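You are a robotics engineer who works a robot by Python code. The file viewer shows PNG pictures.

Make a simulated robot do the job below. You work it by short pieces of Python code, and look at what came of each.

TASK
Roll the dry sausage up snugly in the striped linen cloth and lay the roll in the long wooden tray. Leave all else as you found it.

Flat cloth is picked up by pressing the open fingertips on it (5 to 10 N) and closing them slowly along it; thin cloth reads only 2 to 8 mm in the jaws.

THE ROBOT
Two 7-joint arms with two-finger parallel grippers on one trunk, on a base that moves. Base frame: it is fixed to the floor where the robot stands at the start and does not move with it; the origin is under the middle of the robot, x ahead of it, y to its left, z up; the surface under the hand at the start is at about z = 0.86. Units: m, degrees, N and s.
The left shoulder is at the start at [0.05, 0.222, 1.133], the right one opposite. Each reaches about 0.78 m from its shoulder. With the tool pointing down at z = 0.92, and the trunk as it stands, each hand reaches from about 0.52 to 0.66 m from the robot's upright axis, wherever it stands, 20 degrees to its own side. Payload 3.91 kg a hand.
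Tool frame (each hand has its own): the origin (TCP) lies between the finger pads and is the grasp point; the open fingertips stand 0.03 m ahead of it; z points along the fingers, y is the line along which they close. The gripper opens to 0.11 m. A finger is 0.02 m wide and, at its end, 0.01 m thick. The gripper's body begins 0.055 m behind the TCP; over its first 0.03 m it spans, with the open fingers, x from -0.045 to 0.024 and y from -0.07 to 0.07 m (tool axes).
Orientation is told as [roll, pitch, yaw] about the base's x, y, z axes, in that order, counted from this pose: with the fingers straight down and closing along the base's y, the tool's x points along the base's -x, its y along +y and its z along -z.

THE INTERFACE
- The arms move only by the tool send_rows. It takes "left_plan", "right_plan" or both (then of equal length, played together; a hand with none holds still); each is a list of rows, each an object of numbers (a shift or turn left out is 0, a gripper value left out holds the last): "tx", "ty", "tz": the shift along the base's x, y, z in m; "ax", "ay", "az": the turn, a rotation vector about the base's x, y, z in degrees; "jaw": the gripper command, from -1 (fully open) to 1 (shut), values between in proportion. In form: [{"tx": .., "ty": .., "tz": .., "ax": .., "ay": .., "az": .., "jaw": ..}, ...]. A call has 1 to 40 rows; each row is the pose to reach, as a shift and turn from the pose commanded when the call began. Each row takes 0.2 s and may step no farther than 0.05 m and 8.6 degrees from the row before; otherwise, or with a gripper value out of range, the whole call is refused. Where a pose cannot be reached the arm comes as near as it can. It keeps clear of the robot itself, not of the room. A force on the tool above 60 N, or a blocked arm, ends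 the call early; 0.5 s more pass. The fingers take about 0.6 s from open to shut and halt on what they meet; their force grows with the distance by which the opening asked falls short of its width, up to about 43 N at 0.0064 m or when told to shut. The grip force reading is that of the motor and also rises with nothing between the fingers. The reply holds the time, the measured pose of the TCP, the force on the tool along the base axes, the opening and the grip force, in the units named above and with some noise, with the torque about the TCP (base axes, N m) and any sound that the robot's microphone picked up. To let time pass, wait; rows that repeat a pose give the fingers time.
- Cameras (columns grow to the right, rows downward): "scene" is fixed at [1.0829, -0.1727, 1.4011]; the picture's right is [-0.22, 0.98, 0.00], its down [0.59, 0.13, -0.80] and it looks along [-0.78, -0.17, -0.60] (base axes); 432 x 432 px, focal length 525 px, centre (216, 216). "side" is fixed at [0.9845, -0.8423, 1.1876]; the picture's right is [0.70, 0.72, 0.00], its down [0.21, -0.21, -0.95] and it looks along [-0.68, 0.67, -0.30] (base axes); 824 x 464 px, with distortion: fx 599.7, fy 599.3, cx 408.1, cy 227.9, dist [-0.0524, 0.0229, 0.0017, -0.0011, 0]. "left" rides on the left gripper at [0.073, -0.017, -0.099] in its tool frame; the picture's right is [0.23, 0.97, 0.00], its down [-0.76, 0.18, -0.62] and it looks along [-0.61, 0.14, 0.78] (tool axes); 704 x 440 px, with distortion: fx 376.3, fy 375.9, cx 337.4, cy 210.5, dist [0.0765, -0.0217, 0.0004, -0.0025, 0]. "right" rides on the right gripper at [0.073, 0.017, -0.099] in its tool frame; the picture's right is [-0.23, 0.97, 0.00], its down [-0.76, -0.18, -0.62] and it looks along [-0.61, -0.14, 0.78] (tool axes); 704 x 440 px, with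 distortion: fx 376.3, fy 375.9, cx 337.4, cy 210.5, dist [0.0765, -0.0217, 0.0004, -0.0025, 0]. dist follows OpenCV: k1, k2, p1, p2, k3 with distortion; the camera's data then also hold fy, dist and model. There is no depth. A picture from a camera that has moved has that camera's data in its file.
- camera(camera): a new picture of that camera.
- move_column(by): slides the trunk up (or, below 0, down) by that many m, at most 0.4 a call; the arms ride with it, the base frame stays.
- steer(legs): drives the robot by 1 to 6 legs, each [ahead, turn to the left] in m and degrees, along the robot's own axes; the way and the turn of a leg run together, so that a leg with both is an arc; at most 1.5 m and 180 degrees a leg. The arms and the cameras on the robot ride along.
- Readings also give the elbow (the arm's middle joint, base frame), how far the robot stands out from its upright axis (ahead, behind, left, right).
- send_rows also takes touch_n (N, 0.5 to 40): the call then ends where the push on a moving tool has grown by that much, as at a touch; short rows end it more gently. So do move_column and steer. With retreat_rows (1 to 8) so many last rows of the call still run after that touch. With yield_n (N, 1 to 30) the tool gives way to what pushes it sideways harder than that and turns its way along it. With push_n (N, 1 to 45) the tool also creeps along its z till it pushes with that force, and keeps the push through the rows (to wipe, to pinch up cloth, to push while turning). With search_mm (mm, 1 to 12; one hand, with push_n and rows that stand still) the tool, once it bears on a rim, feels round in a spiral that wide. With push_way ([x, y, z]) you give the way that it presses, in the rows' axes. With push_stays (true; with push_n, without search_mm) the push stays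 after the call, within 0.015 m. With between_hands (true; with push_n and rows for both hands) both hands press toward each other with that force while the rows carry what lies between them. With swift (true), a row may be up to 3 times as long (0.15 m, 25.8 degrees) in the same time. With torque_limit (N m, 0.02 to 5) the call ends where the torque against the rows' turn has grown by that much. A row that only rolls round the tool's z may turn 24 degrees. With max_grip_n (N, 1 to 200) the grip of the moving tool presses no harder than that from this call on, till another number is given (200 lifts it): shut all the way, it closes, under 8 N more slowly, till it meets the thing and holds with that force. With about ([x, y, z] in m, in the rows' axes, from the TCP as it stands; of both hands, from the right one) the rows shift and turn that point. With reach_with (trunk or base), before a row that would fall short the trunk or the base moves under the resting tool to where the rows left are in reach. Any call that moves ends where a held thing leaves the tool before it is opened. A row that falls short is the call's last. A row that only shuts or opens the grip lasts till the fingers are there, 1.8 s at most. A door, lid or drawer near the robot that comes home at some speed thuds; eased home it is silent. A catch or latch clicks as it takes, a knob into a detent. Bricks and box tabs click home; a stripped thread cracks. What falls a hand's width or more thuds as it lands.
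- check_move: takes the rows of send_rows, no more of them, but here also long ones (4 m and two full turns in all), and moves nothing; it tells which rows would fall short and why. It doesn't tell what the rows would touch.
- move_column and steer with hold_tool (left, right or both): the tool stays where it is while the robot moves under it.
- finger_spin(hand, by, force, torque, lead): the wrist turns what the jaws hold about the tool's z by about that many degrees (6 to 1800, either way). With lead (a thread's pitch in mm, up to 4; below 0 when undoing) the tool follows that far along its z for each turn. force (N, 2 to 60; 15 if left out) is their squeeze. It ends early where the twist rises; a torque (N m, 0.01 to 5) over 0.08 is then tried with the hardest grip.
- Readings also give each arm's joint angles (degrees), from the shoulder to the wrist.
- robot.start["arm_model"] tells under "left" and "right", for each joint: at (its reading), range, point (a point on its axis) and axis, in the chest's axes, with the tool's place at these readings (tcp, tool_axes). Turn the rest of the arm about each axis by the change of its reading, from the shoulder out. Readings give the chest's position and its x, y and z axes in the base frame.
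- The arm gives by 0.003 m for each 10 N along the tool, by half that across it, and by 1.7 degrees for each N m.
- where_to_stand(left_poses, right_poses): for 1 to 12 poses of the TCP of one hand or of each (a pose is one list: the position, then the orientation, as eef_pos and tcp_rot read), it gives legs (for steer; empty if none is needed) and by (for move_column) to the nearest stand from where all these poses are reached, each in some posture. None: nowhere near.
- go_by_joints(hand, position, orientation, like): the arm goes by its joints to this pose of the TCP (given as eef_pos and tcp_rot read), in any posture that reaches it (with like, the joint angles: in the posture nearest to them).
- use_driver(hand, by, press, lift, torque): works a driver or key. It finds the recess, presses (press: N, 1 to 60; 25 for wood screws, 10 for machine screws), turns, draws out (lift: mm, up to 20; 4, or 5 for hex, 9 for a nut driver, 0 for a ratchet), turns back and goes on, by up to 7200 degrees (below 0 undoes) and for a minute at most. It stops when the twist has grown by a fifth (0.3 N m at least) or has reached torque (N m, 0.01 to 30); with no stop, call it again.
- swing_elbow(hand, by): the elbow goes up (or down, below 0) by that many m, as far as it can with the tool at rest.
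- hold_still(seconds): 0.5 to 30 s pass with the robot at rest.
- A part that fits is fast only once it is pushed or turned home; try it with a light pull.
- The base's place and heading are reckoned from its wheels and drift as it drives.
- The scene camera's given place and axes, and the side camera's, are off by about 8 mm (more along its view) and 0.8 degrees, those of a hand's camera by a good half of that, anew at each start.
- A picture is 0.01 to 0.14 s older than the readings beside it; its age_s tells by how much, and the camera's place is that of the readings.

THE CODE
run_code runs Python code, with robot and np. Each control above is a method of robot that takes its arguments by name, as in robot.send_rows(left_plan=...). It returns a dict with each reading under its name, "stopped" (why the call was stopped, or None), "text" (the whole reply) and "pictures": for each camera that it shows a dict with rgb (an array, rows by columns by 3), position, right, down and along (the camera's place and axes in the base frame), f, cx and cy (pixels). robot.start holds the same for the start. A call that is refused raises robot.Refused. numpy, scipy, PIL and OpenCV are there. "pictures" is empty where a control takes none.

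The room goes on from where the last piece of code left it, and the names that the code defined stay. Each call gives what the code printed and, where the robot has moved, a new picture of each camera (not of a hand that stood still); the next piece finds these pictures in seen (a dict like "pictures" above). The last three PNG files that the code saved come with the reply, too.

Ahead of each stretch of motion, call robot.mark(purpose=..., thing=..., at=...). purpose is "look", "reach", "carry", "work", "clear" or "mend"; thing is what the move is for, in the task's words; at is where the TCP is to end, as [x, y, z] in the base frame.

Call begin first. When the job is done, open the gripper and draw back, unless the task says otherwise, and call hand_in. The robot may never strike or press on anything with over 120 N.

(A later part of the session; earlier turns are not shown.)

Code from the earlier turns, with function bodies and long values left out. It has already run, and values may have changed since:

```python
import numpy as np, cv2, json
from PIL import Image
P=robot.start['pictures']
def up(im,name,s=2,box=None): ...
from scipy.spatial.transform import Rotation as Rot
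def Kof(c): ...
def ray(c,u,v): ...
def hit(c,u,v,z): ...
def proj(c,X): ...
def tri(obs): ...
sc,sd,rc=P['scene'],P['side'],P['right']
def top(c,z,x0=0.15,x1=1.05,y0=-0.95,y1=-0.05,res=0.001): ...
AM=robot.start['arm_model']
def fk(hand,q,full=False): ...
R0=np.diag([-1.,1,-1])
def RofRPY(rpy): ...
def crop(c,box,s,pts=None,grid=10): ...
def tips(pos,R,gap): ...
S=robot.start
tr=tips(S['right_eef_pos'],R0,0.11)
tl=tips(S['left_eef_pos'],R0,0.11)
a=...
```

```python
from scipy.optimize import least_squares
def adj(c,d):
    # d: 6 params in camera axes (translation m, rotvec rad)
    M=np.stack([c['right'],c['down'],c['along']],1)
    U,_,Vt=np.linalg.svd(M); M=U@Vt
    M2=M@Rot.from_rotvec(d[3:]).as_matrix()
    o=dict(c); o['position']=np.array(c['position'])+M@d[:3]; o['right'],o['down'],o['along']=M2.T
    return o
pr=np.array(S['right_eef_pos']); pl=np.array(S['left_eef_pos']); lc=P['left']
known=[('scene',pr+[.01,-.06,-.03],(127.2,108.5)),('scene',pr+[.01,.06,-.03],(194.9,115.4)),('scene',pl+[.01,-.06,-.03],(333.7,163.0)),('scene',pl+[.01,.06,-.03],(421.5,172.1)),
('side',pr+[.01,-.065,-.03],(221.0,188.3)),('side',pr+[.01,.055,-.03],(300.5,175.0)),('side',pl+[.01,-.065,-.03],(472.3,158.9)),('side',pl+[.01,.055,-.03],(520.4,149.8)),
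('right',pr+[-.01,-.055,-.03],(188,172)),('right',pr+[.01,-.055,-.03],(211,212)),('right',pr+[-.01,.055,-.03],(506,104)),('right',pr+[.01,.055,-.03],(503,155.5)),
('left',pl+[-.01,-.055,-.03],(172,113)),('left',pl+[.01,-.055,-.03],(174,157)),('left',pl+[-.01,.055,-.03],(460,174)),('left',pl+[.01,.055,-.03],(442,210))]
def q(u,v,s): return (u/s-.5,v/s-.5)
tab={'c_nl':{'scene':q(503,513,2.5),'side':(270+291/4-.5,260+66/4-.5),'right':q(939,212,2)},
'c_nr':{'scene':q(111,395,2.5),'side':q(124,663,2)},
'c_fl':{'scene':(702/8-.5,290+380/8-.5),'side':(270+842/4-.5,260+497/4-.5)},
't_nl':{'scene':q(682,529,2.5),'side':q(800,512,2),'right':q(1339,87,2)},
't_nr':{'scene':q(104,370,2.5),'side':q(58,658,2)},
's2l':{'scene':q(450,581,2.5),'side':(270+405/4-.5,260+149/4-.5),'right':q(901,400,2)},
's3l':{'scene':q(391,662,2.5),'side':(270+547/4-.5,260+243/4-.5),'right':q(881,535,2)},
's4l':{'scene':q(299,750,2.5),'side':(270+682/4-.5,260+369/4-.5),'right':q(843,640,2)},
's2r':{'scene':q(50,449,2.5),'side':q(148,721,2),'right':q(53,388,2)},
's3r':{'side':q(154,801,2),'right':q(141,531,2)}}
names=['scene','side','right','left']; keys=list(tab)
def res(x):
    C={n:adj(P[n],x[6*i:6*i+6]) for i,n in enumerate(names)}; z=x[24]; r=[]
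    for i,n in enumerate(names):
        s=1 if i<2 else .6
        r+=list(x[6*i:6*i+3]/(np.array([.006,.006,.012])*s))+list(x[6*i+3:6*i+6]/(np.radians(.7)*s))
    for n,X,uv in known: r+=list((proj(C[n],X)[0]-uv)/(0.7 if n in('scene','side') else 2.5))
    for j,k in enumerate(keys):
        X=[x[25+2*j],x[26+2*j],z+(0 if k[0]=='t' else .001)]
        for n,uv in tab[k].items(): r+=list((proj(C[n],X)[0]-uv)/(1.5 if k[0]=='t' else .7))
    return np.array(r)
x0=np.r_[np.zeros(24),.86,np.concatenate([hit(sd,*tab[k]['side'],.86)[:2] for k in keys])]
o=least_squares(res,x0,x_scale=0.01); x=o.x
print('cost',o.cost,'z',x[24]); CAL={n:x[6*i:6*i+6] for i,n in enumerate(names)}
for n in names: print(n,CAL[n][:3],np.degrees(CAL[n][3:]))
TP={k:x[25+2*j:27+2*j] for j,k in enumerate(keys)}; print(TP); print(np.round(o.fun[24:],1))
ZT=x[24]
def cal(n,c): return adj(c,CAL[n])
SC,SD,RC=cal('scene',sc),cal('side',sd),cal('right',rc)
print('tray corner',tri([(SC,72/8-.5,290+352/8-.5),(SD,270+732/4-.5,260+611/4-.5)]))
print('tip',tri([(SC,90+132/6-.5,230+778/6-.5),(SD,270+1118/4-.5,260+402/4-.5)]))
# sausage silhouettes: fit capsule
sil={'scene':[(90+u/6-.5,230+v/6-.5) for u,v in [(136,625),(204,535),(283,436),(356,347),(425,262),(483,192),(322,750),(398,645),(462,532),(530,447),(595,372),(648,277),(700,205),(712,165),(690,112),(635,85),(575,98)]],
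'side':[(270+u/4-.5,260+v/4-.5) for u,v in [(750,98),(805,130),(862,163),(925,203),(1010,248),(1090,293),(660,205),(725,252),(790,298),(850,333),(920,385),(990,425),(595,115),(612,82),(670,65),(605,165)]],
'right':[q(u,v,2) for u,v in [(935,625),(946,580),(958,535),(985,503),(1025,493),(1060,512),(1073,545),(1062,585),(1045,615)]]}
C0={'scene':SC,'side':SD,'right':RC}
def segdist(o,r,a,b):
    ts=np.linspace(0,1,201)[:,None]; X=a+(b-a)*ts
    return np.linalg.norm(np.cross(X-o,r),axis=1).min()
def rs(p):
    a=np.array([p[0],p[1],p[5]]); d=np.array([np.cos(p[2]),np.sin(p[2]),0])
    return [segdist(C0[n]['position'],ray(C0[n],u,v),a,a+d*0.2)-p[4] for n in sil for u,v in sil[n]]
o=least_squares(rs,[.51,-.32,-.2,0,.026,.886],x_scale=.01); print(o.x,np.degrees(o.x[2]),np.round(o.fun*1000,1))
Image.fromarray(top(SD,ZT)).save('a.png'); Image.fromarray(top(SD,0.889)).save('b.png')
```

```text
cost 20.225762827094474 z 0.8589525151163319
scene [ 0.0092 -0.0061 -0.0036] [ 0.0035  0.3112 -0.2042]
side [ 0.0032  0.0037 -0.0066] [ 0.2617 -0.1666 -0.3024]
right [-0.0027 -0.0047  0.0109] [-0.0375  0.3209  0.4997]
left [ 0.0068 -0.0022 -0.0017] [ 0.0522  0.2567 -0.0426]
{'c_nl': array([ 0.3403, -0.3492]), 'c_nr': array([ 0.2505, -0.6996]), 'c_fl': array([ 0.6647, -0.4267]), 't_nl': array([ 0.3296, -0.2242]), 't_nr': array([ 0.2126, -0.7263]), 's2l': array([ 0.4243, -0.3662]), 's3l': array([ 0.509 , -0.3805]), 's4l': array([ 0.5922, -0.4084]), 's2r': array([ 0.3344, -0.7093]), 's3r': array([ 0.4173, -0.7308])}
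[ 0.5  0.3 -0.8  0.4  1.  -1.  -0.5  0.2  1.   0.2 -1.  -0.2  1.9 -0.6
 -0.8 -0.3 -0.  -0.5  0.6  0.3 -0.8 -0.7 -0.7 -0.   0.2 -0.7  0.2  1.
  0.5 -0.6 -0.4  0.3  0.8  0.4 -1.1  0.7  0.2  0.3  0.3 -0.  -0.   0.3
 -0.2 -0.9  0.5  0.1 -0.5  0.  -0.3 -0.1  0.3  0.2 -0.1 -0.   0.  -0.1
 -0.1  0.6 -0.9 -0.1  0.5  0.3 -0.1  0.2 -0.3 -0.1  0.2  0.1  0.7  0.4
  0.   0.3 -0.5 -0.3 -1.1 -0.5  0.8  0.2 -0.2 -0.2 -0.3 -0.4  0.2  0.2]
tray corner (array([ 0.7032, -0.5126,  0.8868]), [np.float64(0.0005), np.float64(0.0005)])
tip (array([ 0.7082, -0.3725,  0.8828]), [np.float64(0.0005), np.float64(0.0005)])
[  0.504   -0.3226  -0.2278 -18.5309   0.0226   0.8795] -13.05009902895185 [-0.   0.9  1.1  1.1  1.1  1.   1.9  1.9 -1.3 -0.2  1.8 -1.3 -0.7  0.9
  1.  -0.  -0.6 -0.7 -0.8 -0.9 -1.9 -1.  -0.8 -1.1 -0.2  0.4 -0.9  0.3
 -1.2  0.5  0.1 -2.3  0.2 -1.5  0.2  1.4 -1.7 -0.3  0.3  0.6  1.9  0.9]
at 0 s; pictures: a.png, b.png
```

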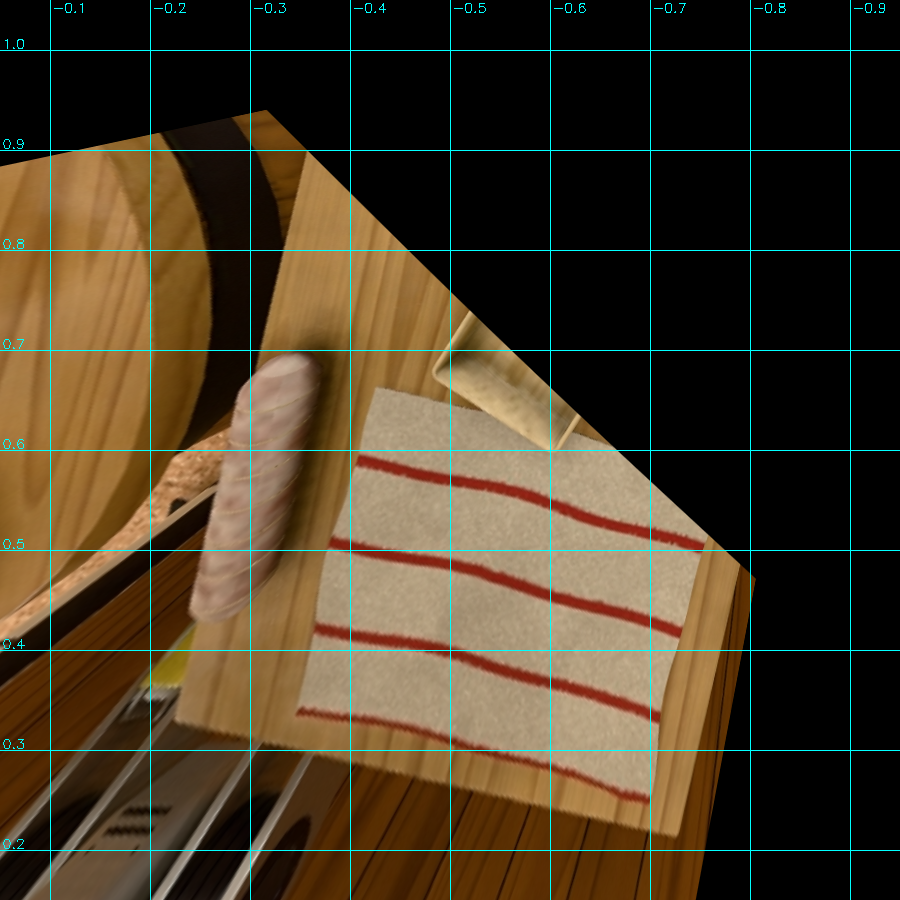

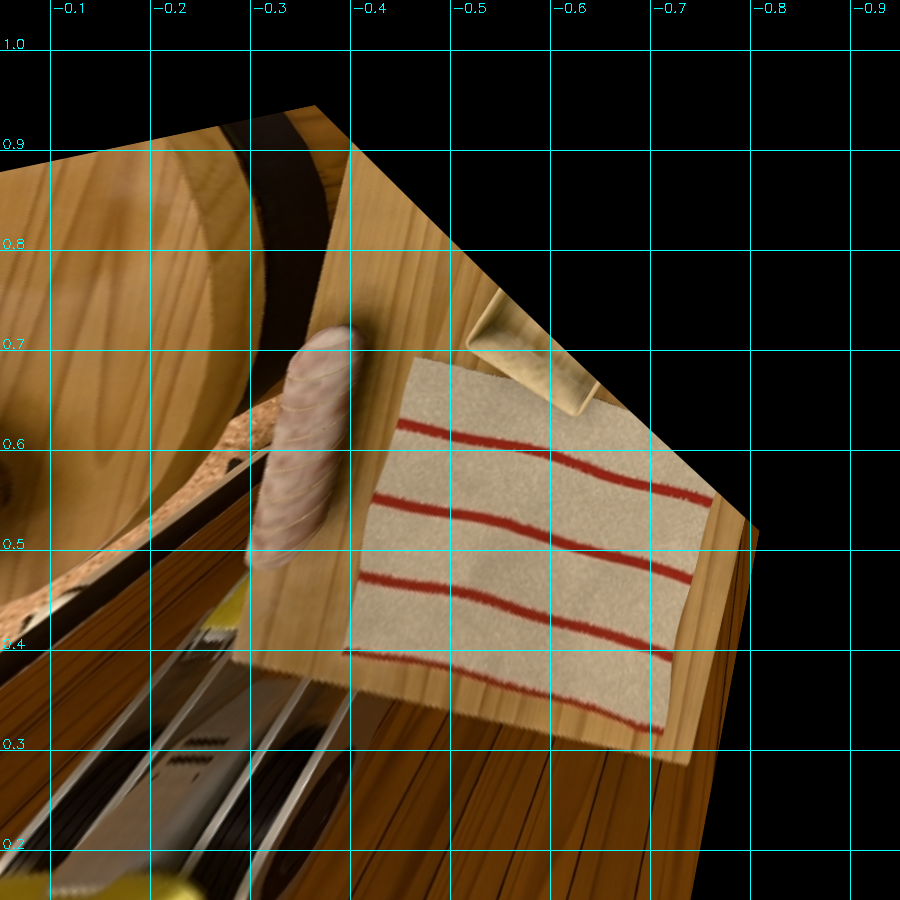

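```python
O=TP['t_nr']; YAW=-13.1
U=np.array([np.cos(np.radians(YAW)),np.sin(np.radians(YAW))]); V=np.array([-U[1],U[0]])
def uv(p): d=np.array(p)[:2]-O; return np.array([d@U,d@V])
def xy(u,v): return O+u*U+v*V
print({k:uv(p) for k,p in TP.items()})
print('counter foot',[hit(SC,*q(u,v,2.5),0) for u,v in [(690,570),(760,590),(880,615)]])
print('stone wall foot',[hit(SC,*q(u,v,2.5),0) for u,v in [(0,305),(150,345),(300,380)]])
for z in (.75,.86,.95): print('other table corner',z,hit(SC,*q(178,18,2.5),z),hit(SC,*q(0,90,2.5),z))
print('counter right end', hit(SC,*q(305,420,2.5),0), ray(SC,*q(265,10,2.5)))
print('counter top edge', [tri([(SC,*q(500,20,2.5)),(SD,*q(0,350,2))])])
for z in (.8,.9,1.0): print(z,hit(SD,*q(0,345,2),z),hit(SD,*q(900,260,2),z),hit(SC,*q(480,10,2.5),z),hit(SC,*q(690,40,2.5),z))
print('right cam floor',[hit(RC,u,v,0) for u,v in [(0,230),(0,370),(30,330),(250,5),(400,5)]])
print('barrel table edge',[tri([(SC,*q(432,1040,2.5)),(SD,*q(1300,660,2))])])
print('bowl',tri([(SC,*q(818,715,2.5)),(SD,*q(1180,465,2))]))
def wr(R,ref=None):
    return Rot.from_matrix(R@R0.T).as_euler('xyz',degrees=True)
def Rtool(yaw,pitch=0,roll=0):
    # pitch>0: fingers lean forward (away from the wrist side of the camera); roll about the yawed x
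    return Rot.from_euler('z',yaw,degrees=True).as_matrix()@Rot.from_euler('y',-pitch,degrees=True).as_matrix()@Rot.from_euler('x',roll,degrees=True).as_matrix()@R0
def row(p0,Ra,p1,Rb,jaw=None):
    d=np.array(p1)-np.array(p0); a=np.degrees(Rot.from_matrix(Rb@Ra.T).as_rotvec())
    r=dict(tx=float(d[0]),ty=float(d[1]),tz=float(d[2]),ax=float(a[0]),ay=float(a[1]),az=float(a[2]))
    if jaw is not None: r['jaw']=float(jaw)
    return r
for pit in (0,10,20):
    r=robot.check_move(right_plan=[row(pr,R0,[.595,-.344,.96],Rtool(-13.2,pit)),row(pr,R0,[.595,-.344,.895],Rtool(-13.2,pit)),row(pr,R0,[.595,-.344,.96],Rtool(-13.2,pit)),row(pr,R0,[*xy(.2,.16),.96],Rtool(-13.2,pit)),row(pr,R0,[*xy(.2,.16),.895],Rtool(-13.2,pit))])
    print(pit,r['text'])
```

```text
{'c_nl': array([0.0389, 0.3963]), 'c_nr': array([0.0308, 0.0346]), 'c_fl': array([0.3724, 0.3943]), 't_nl': array([0.0001, 0.5155]), 't_nr': array([0., 0.]), 's2l': array([0.1245, 0.3987]), 's3l': array([0.2103, 0.404 ]), 's4l': array([0.2977, 0.3957]), 's2r': array([0.1147, 0.0441]), 's3r': array([0.2003, 0.042 ])}
counter foot [array([-0.7288, -0.2859,  0.    ]), array([-0.7002, -0.1625,  0.    ]), array([-0.678 ,  0.0382,  0.    ])]
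stone wall foot [array([-1.3701, -1.9846,  0.    ]), array([-1.2692, -1.5581,  0.    ]), array([-1.1976, -1.179 ,  0.    ])]
other table corner 0.75 [-1.1383 -1.3018  0.75  ] [-0.714  -1.3978  0.75  ]
other table corner 0.86 [-0.7676 -1.1116  0.86  ] [-0.4142 -1.1916  0.86  ]
other table corner 0.95 [-0.4642 -0.956   0.95  ] [-0.1688 -1.0229  0.95  ]
counter right end [-1.0471 -1.1114  0.    ] [-0.8861 -0.3881 -0.2533]
counter top edge [(array([-0.6583, -0.5938,  0.9061]), [np.float64(0.0131), np.float64(0.0131)])]
0.8 [-1.2285 -0.5008  0.8   ] [-0.894   1.2468  0.8   ] [-1.1317 -0.7483  0.8   ] [-1.0448 -0.3852  0.8   ]
0.9 [-0.6533 -0.59    0.9   ] [-0.4055  0.7049  0.9   ] [-0.768  -0.6522  0.9   ] [-0.6954 -0.3488  0.9   ]
1.0 [-0.0782 -0.6792  1.    ] [0.083 0.163 1.   ] [-0.4043 -0.5561  1.    ] [-0.346  -0.3124  1.    ]
right cam floor [array([ 0.8731, -1.8638,  0.    ]), array([ 1.7056, -2.5781,  0.    ]), array([ 1.4436, -2.1992,  0.    ]), array([ 0.3592, -0.6779,  0.    ]), array([ 0.4486, -0.2957,  0.    ])]
barrel table edge [(array([ 0.7702, -0.2758,  0.9012]), [np.float64(0.0056), np.float64(0.0056)])]
bowl (array([ 0.6001, -0.1264,  0.9461]), [np.float64(0.0076), np.float64(0.0076)])
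0 every row is in reach
10 every row is in reach
20 every row is in reach
at 0 s; pictures: scene, side
```

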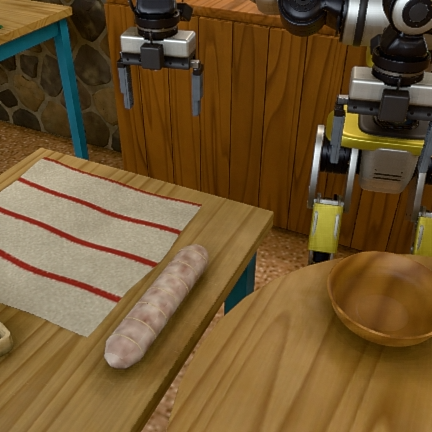

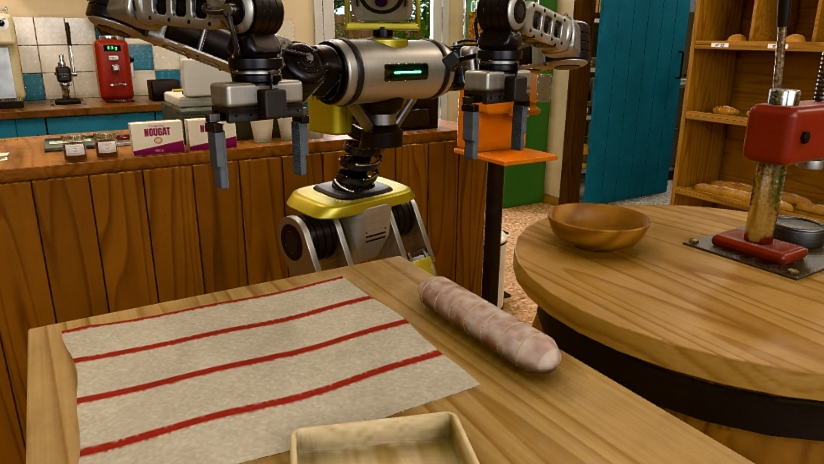

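```python
# camera in tool frame, from the start data
CT={}
for h in ['left','right']:
    c=P[h]; p=np.array(S[h+'_eef_pos'])
    CT[h]=dict(position=R0.T@(c['position']-p),right=R0.T@c['right'],down=R0.T@c['down'],along=R0.T@c['along'])
def vcam(h,p,R):
    c=dict(P[h]); c['position']=np.array(p)+R@CT[h]['position']
    for k in('right','down','along'): c[k]=R@CT[h][k]
    return c
mask=(rc['rgb'].astype(int).sum(2)>150); mask=cv2.medianBlur(mask.astype(np.uint8)*255,15)
tdir=np.array([np.cos(np.radians(-33)),np.sin(np.radians(-33))]); tn=np.array([-tdir[1],tdir[0]])
def line(a,b,n=30): return np.linspace(a,b,n)
t0=np.array([.667,-.567])
key=np.vstack([line([*xy(-.5,-.6),.86],[*xy(1.0,-.6),.86],16),line([*xy(0,0),.86],[*xy(1,0),.86]),line([*(t0+tn*.067),.887],[*(t0+tn*.067+.4*tdir),.887]),line([*(t0-tn*.067),.887],[*(t0-tn*.067+.4*tdir),.887]),line([*xy(-.5,-.7),0],[*xy(1,-.7),0],60)])
ims=[]
for p,yaw,pit in [((.40,-.42,1.15),-50,25),((.42,-.40,1.15),-45,35),((.38,-.42,1.18),-55,30),((.45,-.40,1.12),-50,35)]:
    c=vcam('right',p,Rtool(yaw,pit)); im=np.dstack([mask//3]*3).copy()
    for i,(u,v) in enumerate(proj(c,key)):
        if abs(u)<2000 and abs(v)<2000: cv2.circle(im,(int(u),int(v)),3,(255,0,0) if i<16 else (0,255,0) if i<46 else (255,255,0) if i<106 else (0,128,255),-1)
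    ims.append(im); print(robot.check_move(right_plan=[row(pr,R0,p,Rtool(yaw,pit))])['text'])
Image.fromarray(np.vstack([np.hstack(ims[:2]),np.hstack(ims[2:])])).save('a.png')
```

```text
every row is in reach
every row is in reach
every row is in reach
every row is in reach
at 0 s; pictures: scene, side, a.png
```

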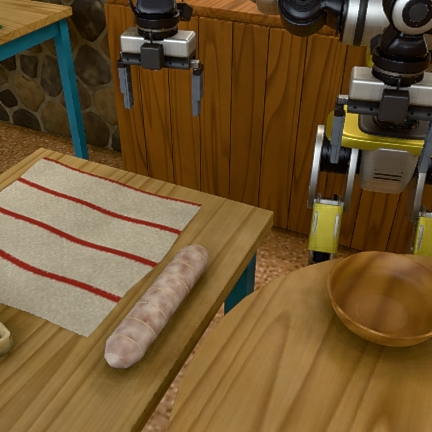

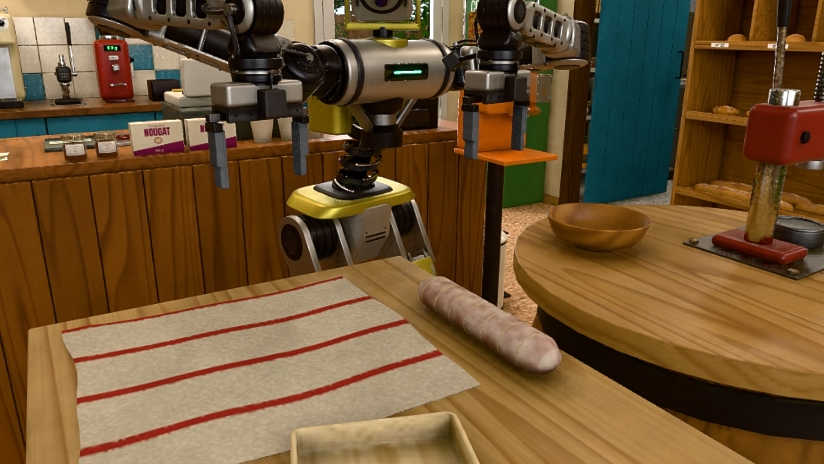

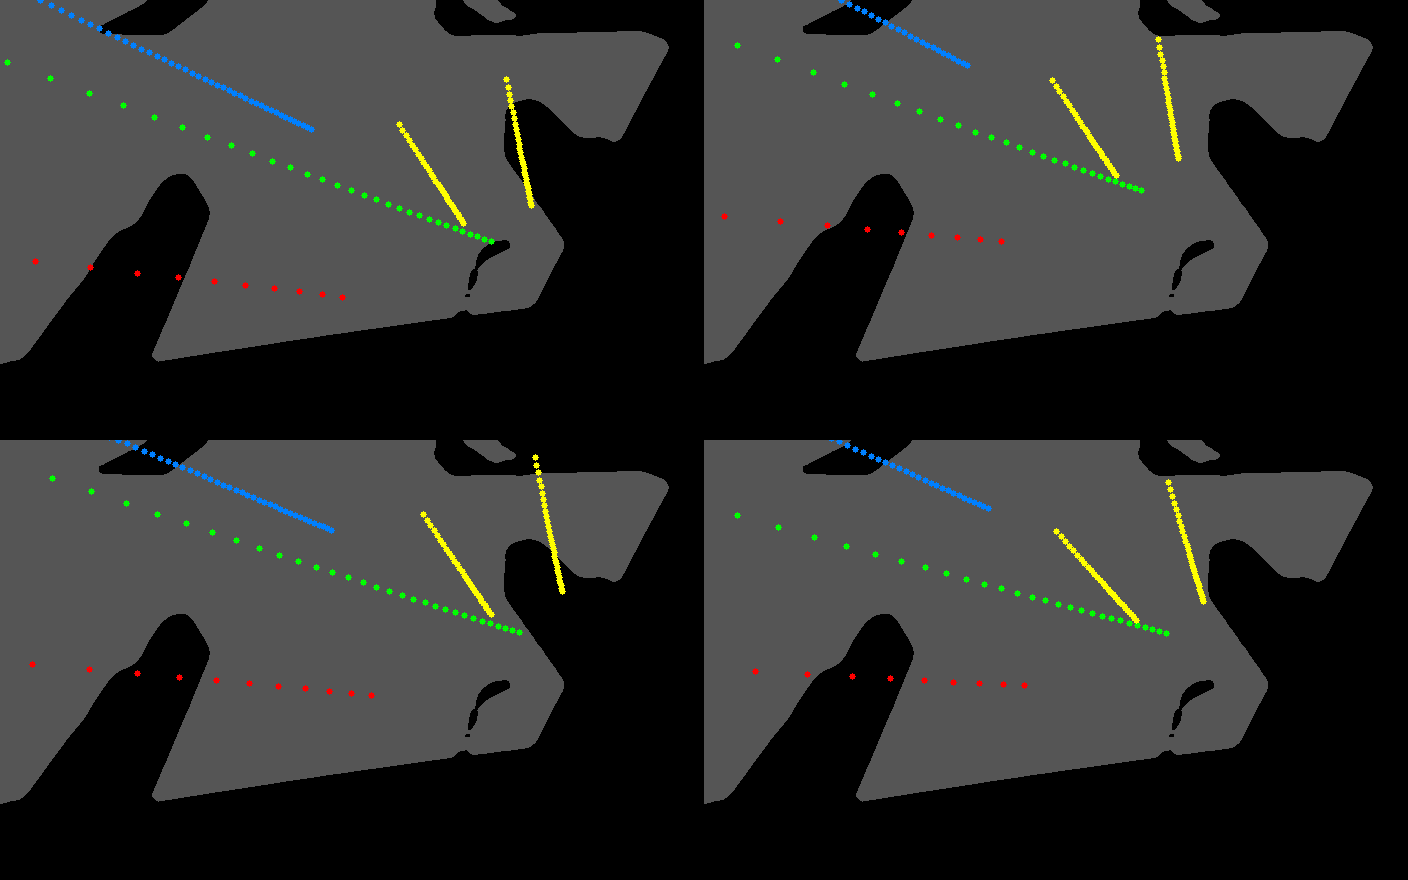

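```python
from scipy.spatial.transform import Slerp
from scipy.interpolate import PchipInterpolator
CMD={'left':[pl.copy(),R0.copy(),-1.],'right':[pr.copy(),R0.copy(),-1.]}
LAST={'r':S}; LOG=[]
def jaw_of(gap): return float(np.clip(1-2*gap/0.11,-1,1))
def path(h,wps,v=0.035,w=6.5,n=None,ease=True):
    p0,Ra,j0=CMD[h]
    Ps=[p0]+[np.array(a[0],float) for a in wps]; Rs=[Ra]+[a[1] for a in wps]; Js=[j0]
    for a in wps: Js.append(Js[-1] if len(a)<3 or a[2] is None else a[2])
    s=[0]
    for i in range(1,len(Ps)):
        s.append(s[-1]+max(np.linalg.norm(Ps[i]-Ps[i-1])/v,np.degrees(Rot.from_matrix(Rs[i]@Rs[i-1].T).magnitude())/w,0.3))
    s=np.array(s); N=n or max(1,int(np.ceil(s[-1]*(1.15 if ease else 1)-1e-6)))
    t=np.arange(1,N+1)/N
    if ease: t=0.7*t+0.3*(3*t**2-2*t**3)
    t=np.clip(t*s[-1],0,s[-1])
    Pp=PchipInterpolator(s,np.array(Ps))(t) if len(s)>2 else np.array([Ps[0]+(Ps[1]-Ps[0])*a/s[-1] for a in t])
    Rr=Slerp(s,Rot.from_matrix(np.array(Rs)))(t).as_matrix(); Jj=np.interp(t,s,Js)
    return [(Pp[i],Rr[i],float(Jj[i])) for i in range(N)]
def rows_of(h,pp): return [row(CMD[h][0],CMD[h][1],*a) for a in pp]
def brief(r,hs=('left','right')):
    for h in hs: print(h,np.array(r[h+'_eef_pos']),r[h+'_tcp_rot'],'F',r[h+'_force'],'gap',r[h+'_finger_gap'],r[h+'_finger_force'],'q',r[h+'_joint angles'],'elb',r[h+'_elbow'])
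    print('t',r['clock'],'stopped',r['stopped'],'base',r.get('robot x, y, heading'),'chest',r.get('chest position'))
def sync(r,hs=('left','right')):
    for h in hs: CMD[h][0]=np.array(r[h+'_eef_pos']); CMD[h][1]=RofRPY(r[h+'_tcp_rot'])
def play(left=None,right=None,quiet=False,**kw):
    pl_={h:p for h,p in(('left',left),('right',right)) if p is not None}
    r=robot.send_rows(**{h+'_plan':rows_of(h,p) for h,p in pl_.items()},**kw)
    for h,p in pl_.items(): CMD[h]=[np.array(p[-1][0]),p[-1][1],p[-1][2]]
    if r['stopped'] or 'push_n' in kw: sync(r,tuple(pl_))
    LAST['r']=r; LOG.append(r)
    if not quiet: brief(r,tuple(pl_))
    return r
def check(left=None,right=None):
    pl_={h:p for h,p in(('left',left),('right',right)) if p is not None}
    return robot.check_move(**{h+'_plan':rows_of(h,p) for h,p in pl_.items()})['text']
tgt=[.42,-.44,1.13]
pp=path('right',[(tgt,Rtool(-55,32))])
print(len(pp),check(right=pp))
robot.mark(purpose='look',thing='long wooden tray and the way to it',at=tgt)
r=play(right=pp); print(r['text']); print(r['pictures'].keys())
```

```text
12 every row is in reach
right [ 0.4192 -0.4386  1.1318] [-0.1, -31.9, -54.9] F [0.6, 0.0, 0.2] gap 0.1102 0.1 q [-5.8, 130.5, 11.2, 108.4, 97.5, -75.1, 83.1] elb [0.0881, -0.447, 1.3249]
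t 2.8 stopped None base [0.0027, 0.0039, 0.2] chest [0.0004, 0.0005, 1.133]
clock: 2.8
left_eef_pos: [0.3968, -0.0739, 1.0464]
left_tcp_rot: [0.1, 0.0, 0.0]
left_force: [0.3, -0.9, 0.7]
left_wrist_torque: [0.02, -0.01, -0.02]
left_finger_gap: 0.1099
left_finger_force: 0.1
left_joint angles: [100.1, 0.3, -82.2, 82.1, -81.0, 99.1, -96.9]
left_elbow: [0.3419, 0.2038, 1.1878]
right_eef_pos: [0.4192, -0.4386, 1.1318]
right_tcp_rot: [-0.1, -31.9, -54.9]
right_force: [0.6, 0.0, 0.2]
right_wrist_torque: [0.0, 0.03, -0.03]
right_finger_gap: 0.1102
right_finger_force: 0.1
right_joint angles: [-5.8, 130.5, 11.2, 108.4, 97.5, -75.1, 83.1]
right_elbow: [0.0881, -0.447, 1.3249]
right joints allow a turn about the tool's z of: [90.0, -250.0]
trunk travel left (down, up): [-0.375, 0.107]
robot x, y, heading: [0.0027, 0.0039, 0.2]
stands out: [0.486, 0.293, 0.293, 0.518]
chest position: [0.0004, 0.0005, 1.133]
chest axes: [[1.0, 0.0, -0.0001], [0.0, 1.0, -0.0001], [0.0001, 0.0001, 1.0]]
dict_keys([])
at 3 s; pictures: scene, right, side
```

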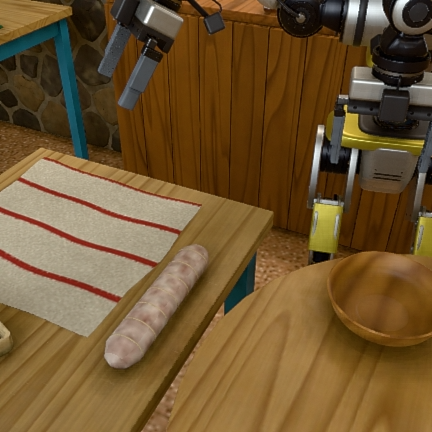

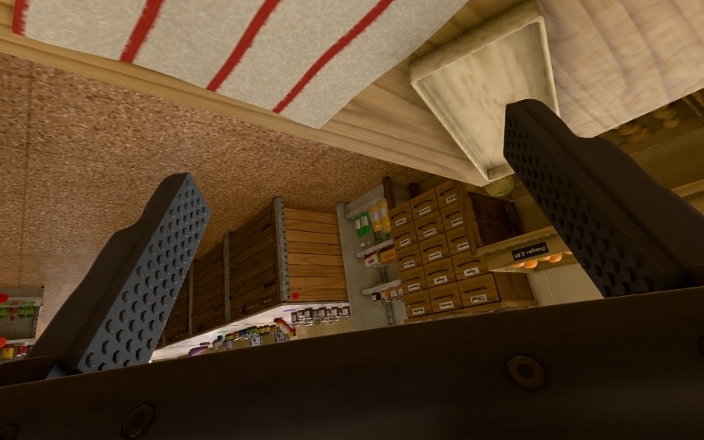

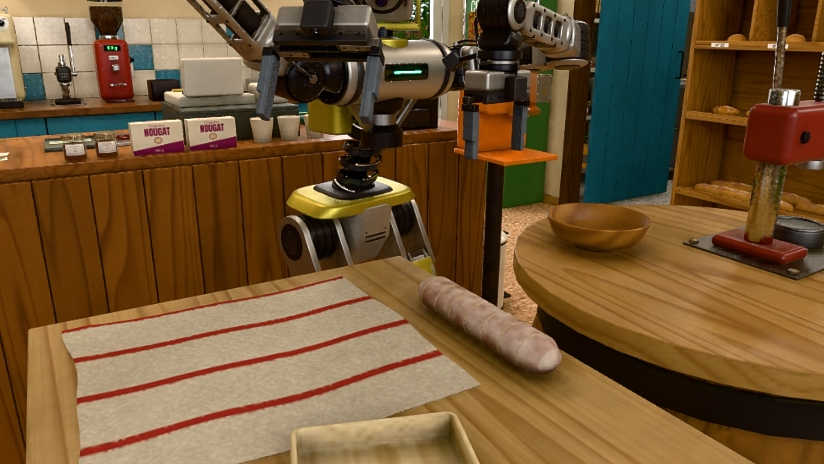

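```python
look1=seen['right']; L1=cal('right',look1)
Image.fromarray(crop(look1,(380,0,620,220),5)).save('a.png')
Image.fromarray(top(L1,0.887,x0=.15,x1=1.25,y0=-1.1,y1=-.2)).save('b.png')
Image.fromarray(top(L1,0.86,x0=.15,x1=1.25,y0=-1.1,y1=-.2)).save('c.png')
print([ (hit(L1,u,v,0)[:2],uv(hit(L1,u,v,0))) for u,v in [(277,197),(340,205),(0,280),(0,60),(200,255),(385,180)]])
print([uv(hit(L1,u,v,.86)) for u,v in [(0,280),(0,200),(277,197)]])
```

```text
[(array([ 1.1853, -2.9558]), array([ 1.4527, -1.951 ])), (array([ 1.7778, -3.0639]), array([ 2.0543, -1.9221])), (array([-1.0048, -5.3447]), array([-0.139 , -4.7741])), (array([-0.1459, -1.8499]), array([-0.0945, -1.1757])), (array([ 0.7879, -4.5966]), array([ 1.4375, -3.6391])), (array([ 1.9246, -2.5408]), array([ 2.0787, -1.3793]))]
[array([ 0.0113, -0.9617]), array([ 0.0173, -0.3778]), array([ 0.4322, -0.2151])]
at 3 s; pictures: a.png, b.png, c.png
```

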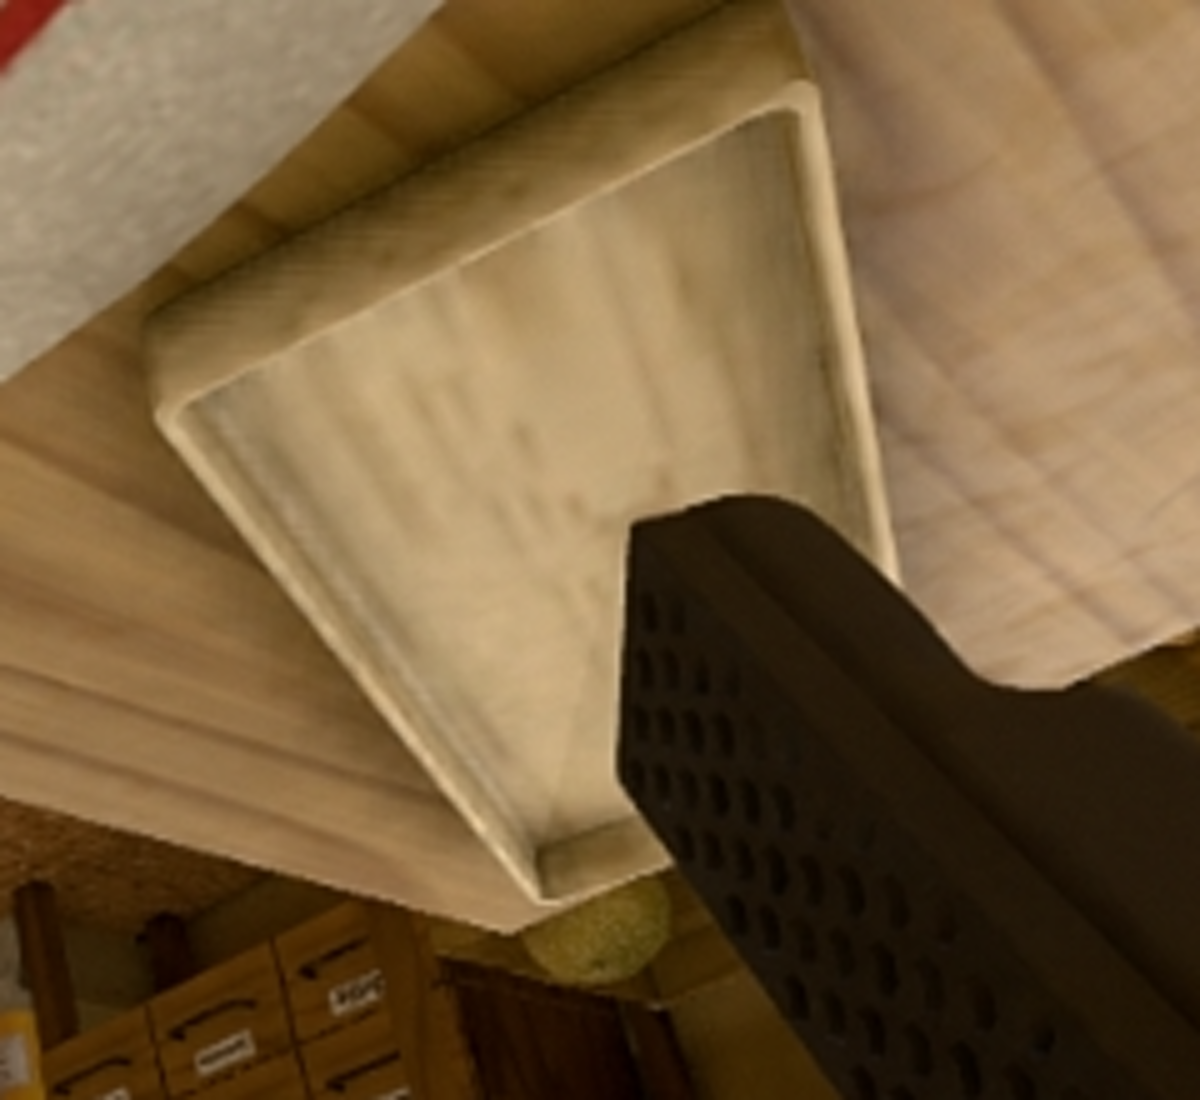

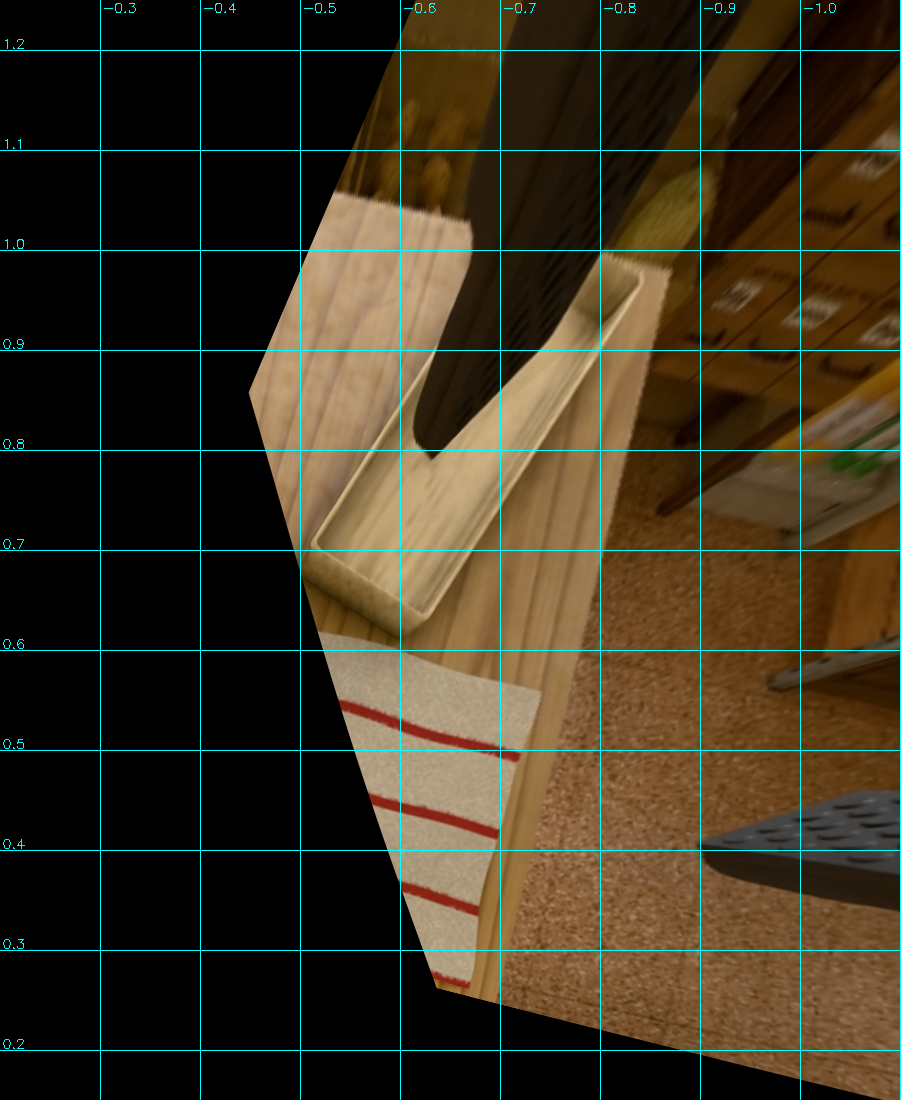

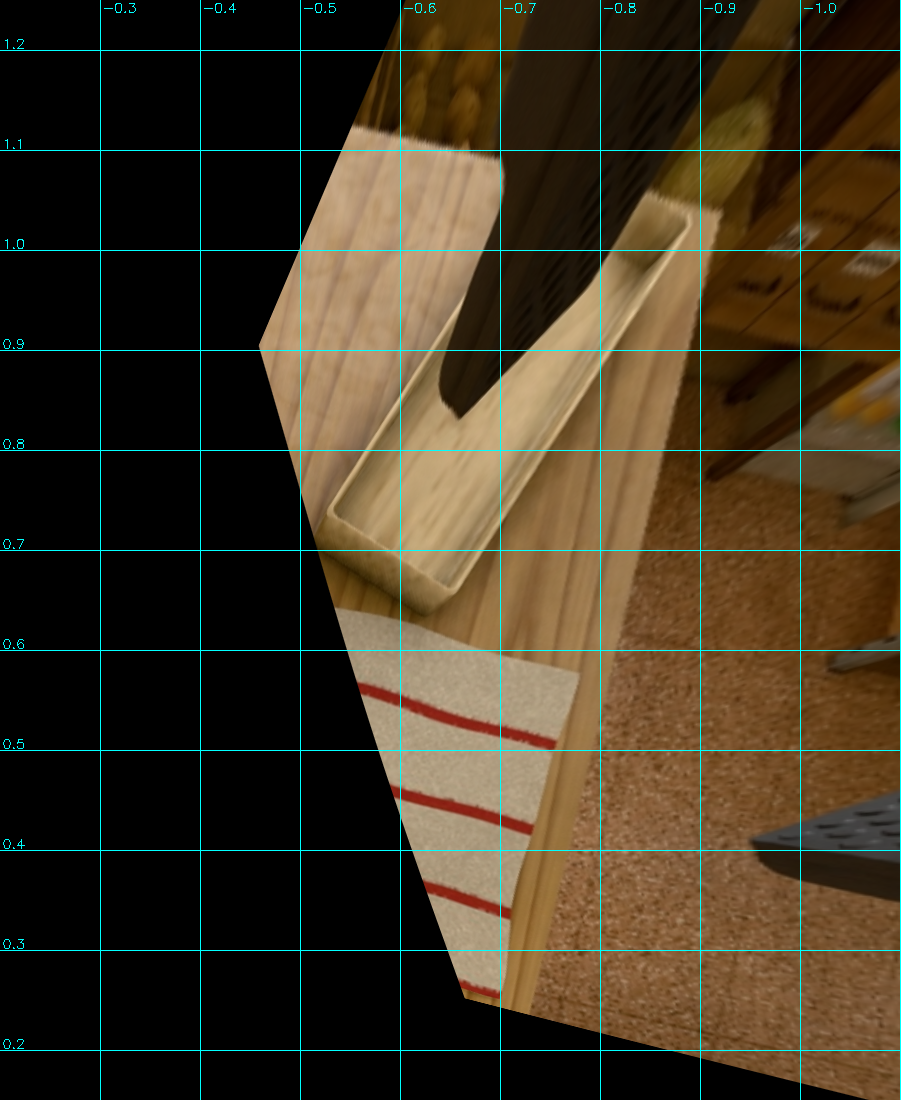

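```python
def tuv(c,z,u0=-.05,u1=.5,v0=-.05,v1=.55,res=.0006,grid=.05):
    # view from the table's right side: v up, u to the right
    us=np.arange(u0,u1,res); vs=np.arange(v1,v0,-res)
    Vg,Ug=np.meshgrid(vs,us,indexing='ij')
    XY=O+Ug.reshape(-1,1)*U+Vg.reshape(-1,1)*V
    d=np.c_[XY,np.full(len(XY),z)]-np.array(c['position'])
    a=d@c['along']; xn=(d@c['right'])/a; yn=(d@c['down'])/a
    k=np.array(c.get('dist',np.zeros(5))); r2=xn**2+yn**2; f=1+k[0]*r2+k[1]*r2**2
    xd=xn*f+2*k[2]*xn*yn+k[3]*(r2+2*xn**2); yd=yn*f+k[2]*(r2+2*yn**2)+2*k[3]*xn*yn
    u=c['f']*xd+c['cx']; v=c.get('fy',c['f'])*yd+c['cy']; u[(a<0.01)|(r2>2)]=-10
    im=cv2.remap(c['rgb'],u.reshape(Ug.shape).astype(np.float32),v.reshape(Ug.shape).astype(np.float32),cv2.INTER_CUBIC).copy()
    ov=im.copy()
    if grid:
        for x in np.arange(np.ceil(v0/grid)*grid,v1,grid):
            r=int(round((v1-x)/res)); cv2.line(ov,(0,r),(im.shape[1],r),(0,255,255),1); cv2.putText(ov,'%.2f'%x,(2,r-2),0,0.45,(0,255,255),1)
        for y in np.arange(np.ceil(u0/grid)*grid,u1,grid):
            qq=int(round((y-u0)/res)); cv2.line(ov,(qq,0),(qq,im.shape[0]),(0,255,255),1); cv2.putText(ov,'%.2f'%y,(qq+2,12),0,0.45,(0,255,255),1)
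    return cv2.addWeighted(im,.45,ov,.55,0)
Image.fromarray(tuv(SD,.86)).save('a.png'); Image.fromarray(tuv(L1,.86)).save('b.png')
SAU=np.array([.595,-.344]); RS=Rtool(-13.2,0)
pp=path('right',[([.55,-.36,1.02],Rtool(-22,8),jaw_of(.09)),([*SAU,.96],RS,jaw_of(.08))])
print(len(pp),check(right=pp))
robot.mark(purpose='reach',thing='dry sausage',at=[*SAU,.898])
r=play(right=pp)
c=cal('right',robot.camera(camera='right')['pictures']['right'])
ax=np.array([np.cos(np.radians(-13.2)),np.sin(np.radians(-13.2))]); an=np.array([-ax[1],ax[0]])
pts=np.vstack([line([*(SAU-.116*ax+s*an),.8815],[*(SAU+.116*ax+s*an),.8815],15) for s in(-.0226,0,.0226)])
Image.fromarray(crop(c,(0,0,704,440),2,pts)).save('c.png')
```

```text
10 right hand would fall short: row 10 (row 10: joint 1, 2 at its end (1 is at the shoulder); short by 0.024 m and 3.0 degrees; another posture of the arm reaches the last pose; with reach_with the robot looks for a place from which the rows are in reach)
right [ 0.5806 -0.3471  0.9794] [0.2, -2.3, -15.9] F [0.7, -0.1, 0.1] gap 0.0801 0.0 q [-66.1, 146.9, 42.9, 54.6, 125.5, -74.7, 24.9] elb [0.2902, -0.3727, 1.2235]
t 5.3 stopped None base [0.0027, 0.0039, 0.2] chest [0.0004, 0.0005, 1.1327]
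at 5 s; pictures: scene, right, side, a.png, b.png, c.png
```

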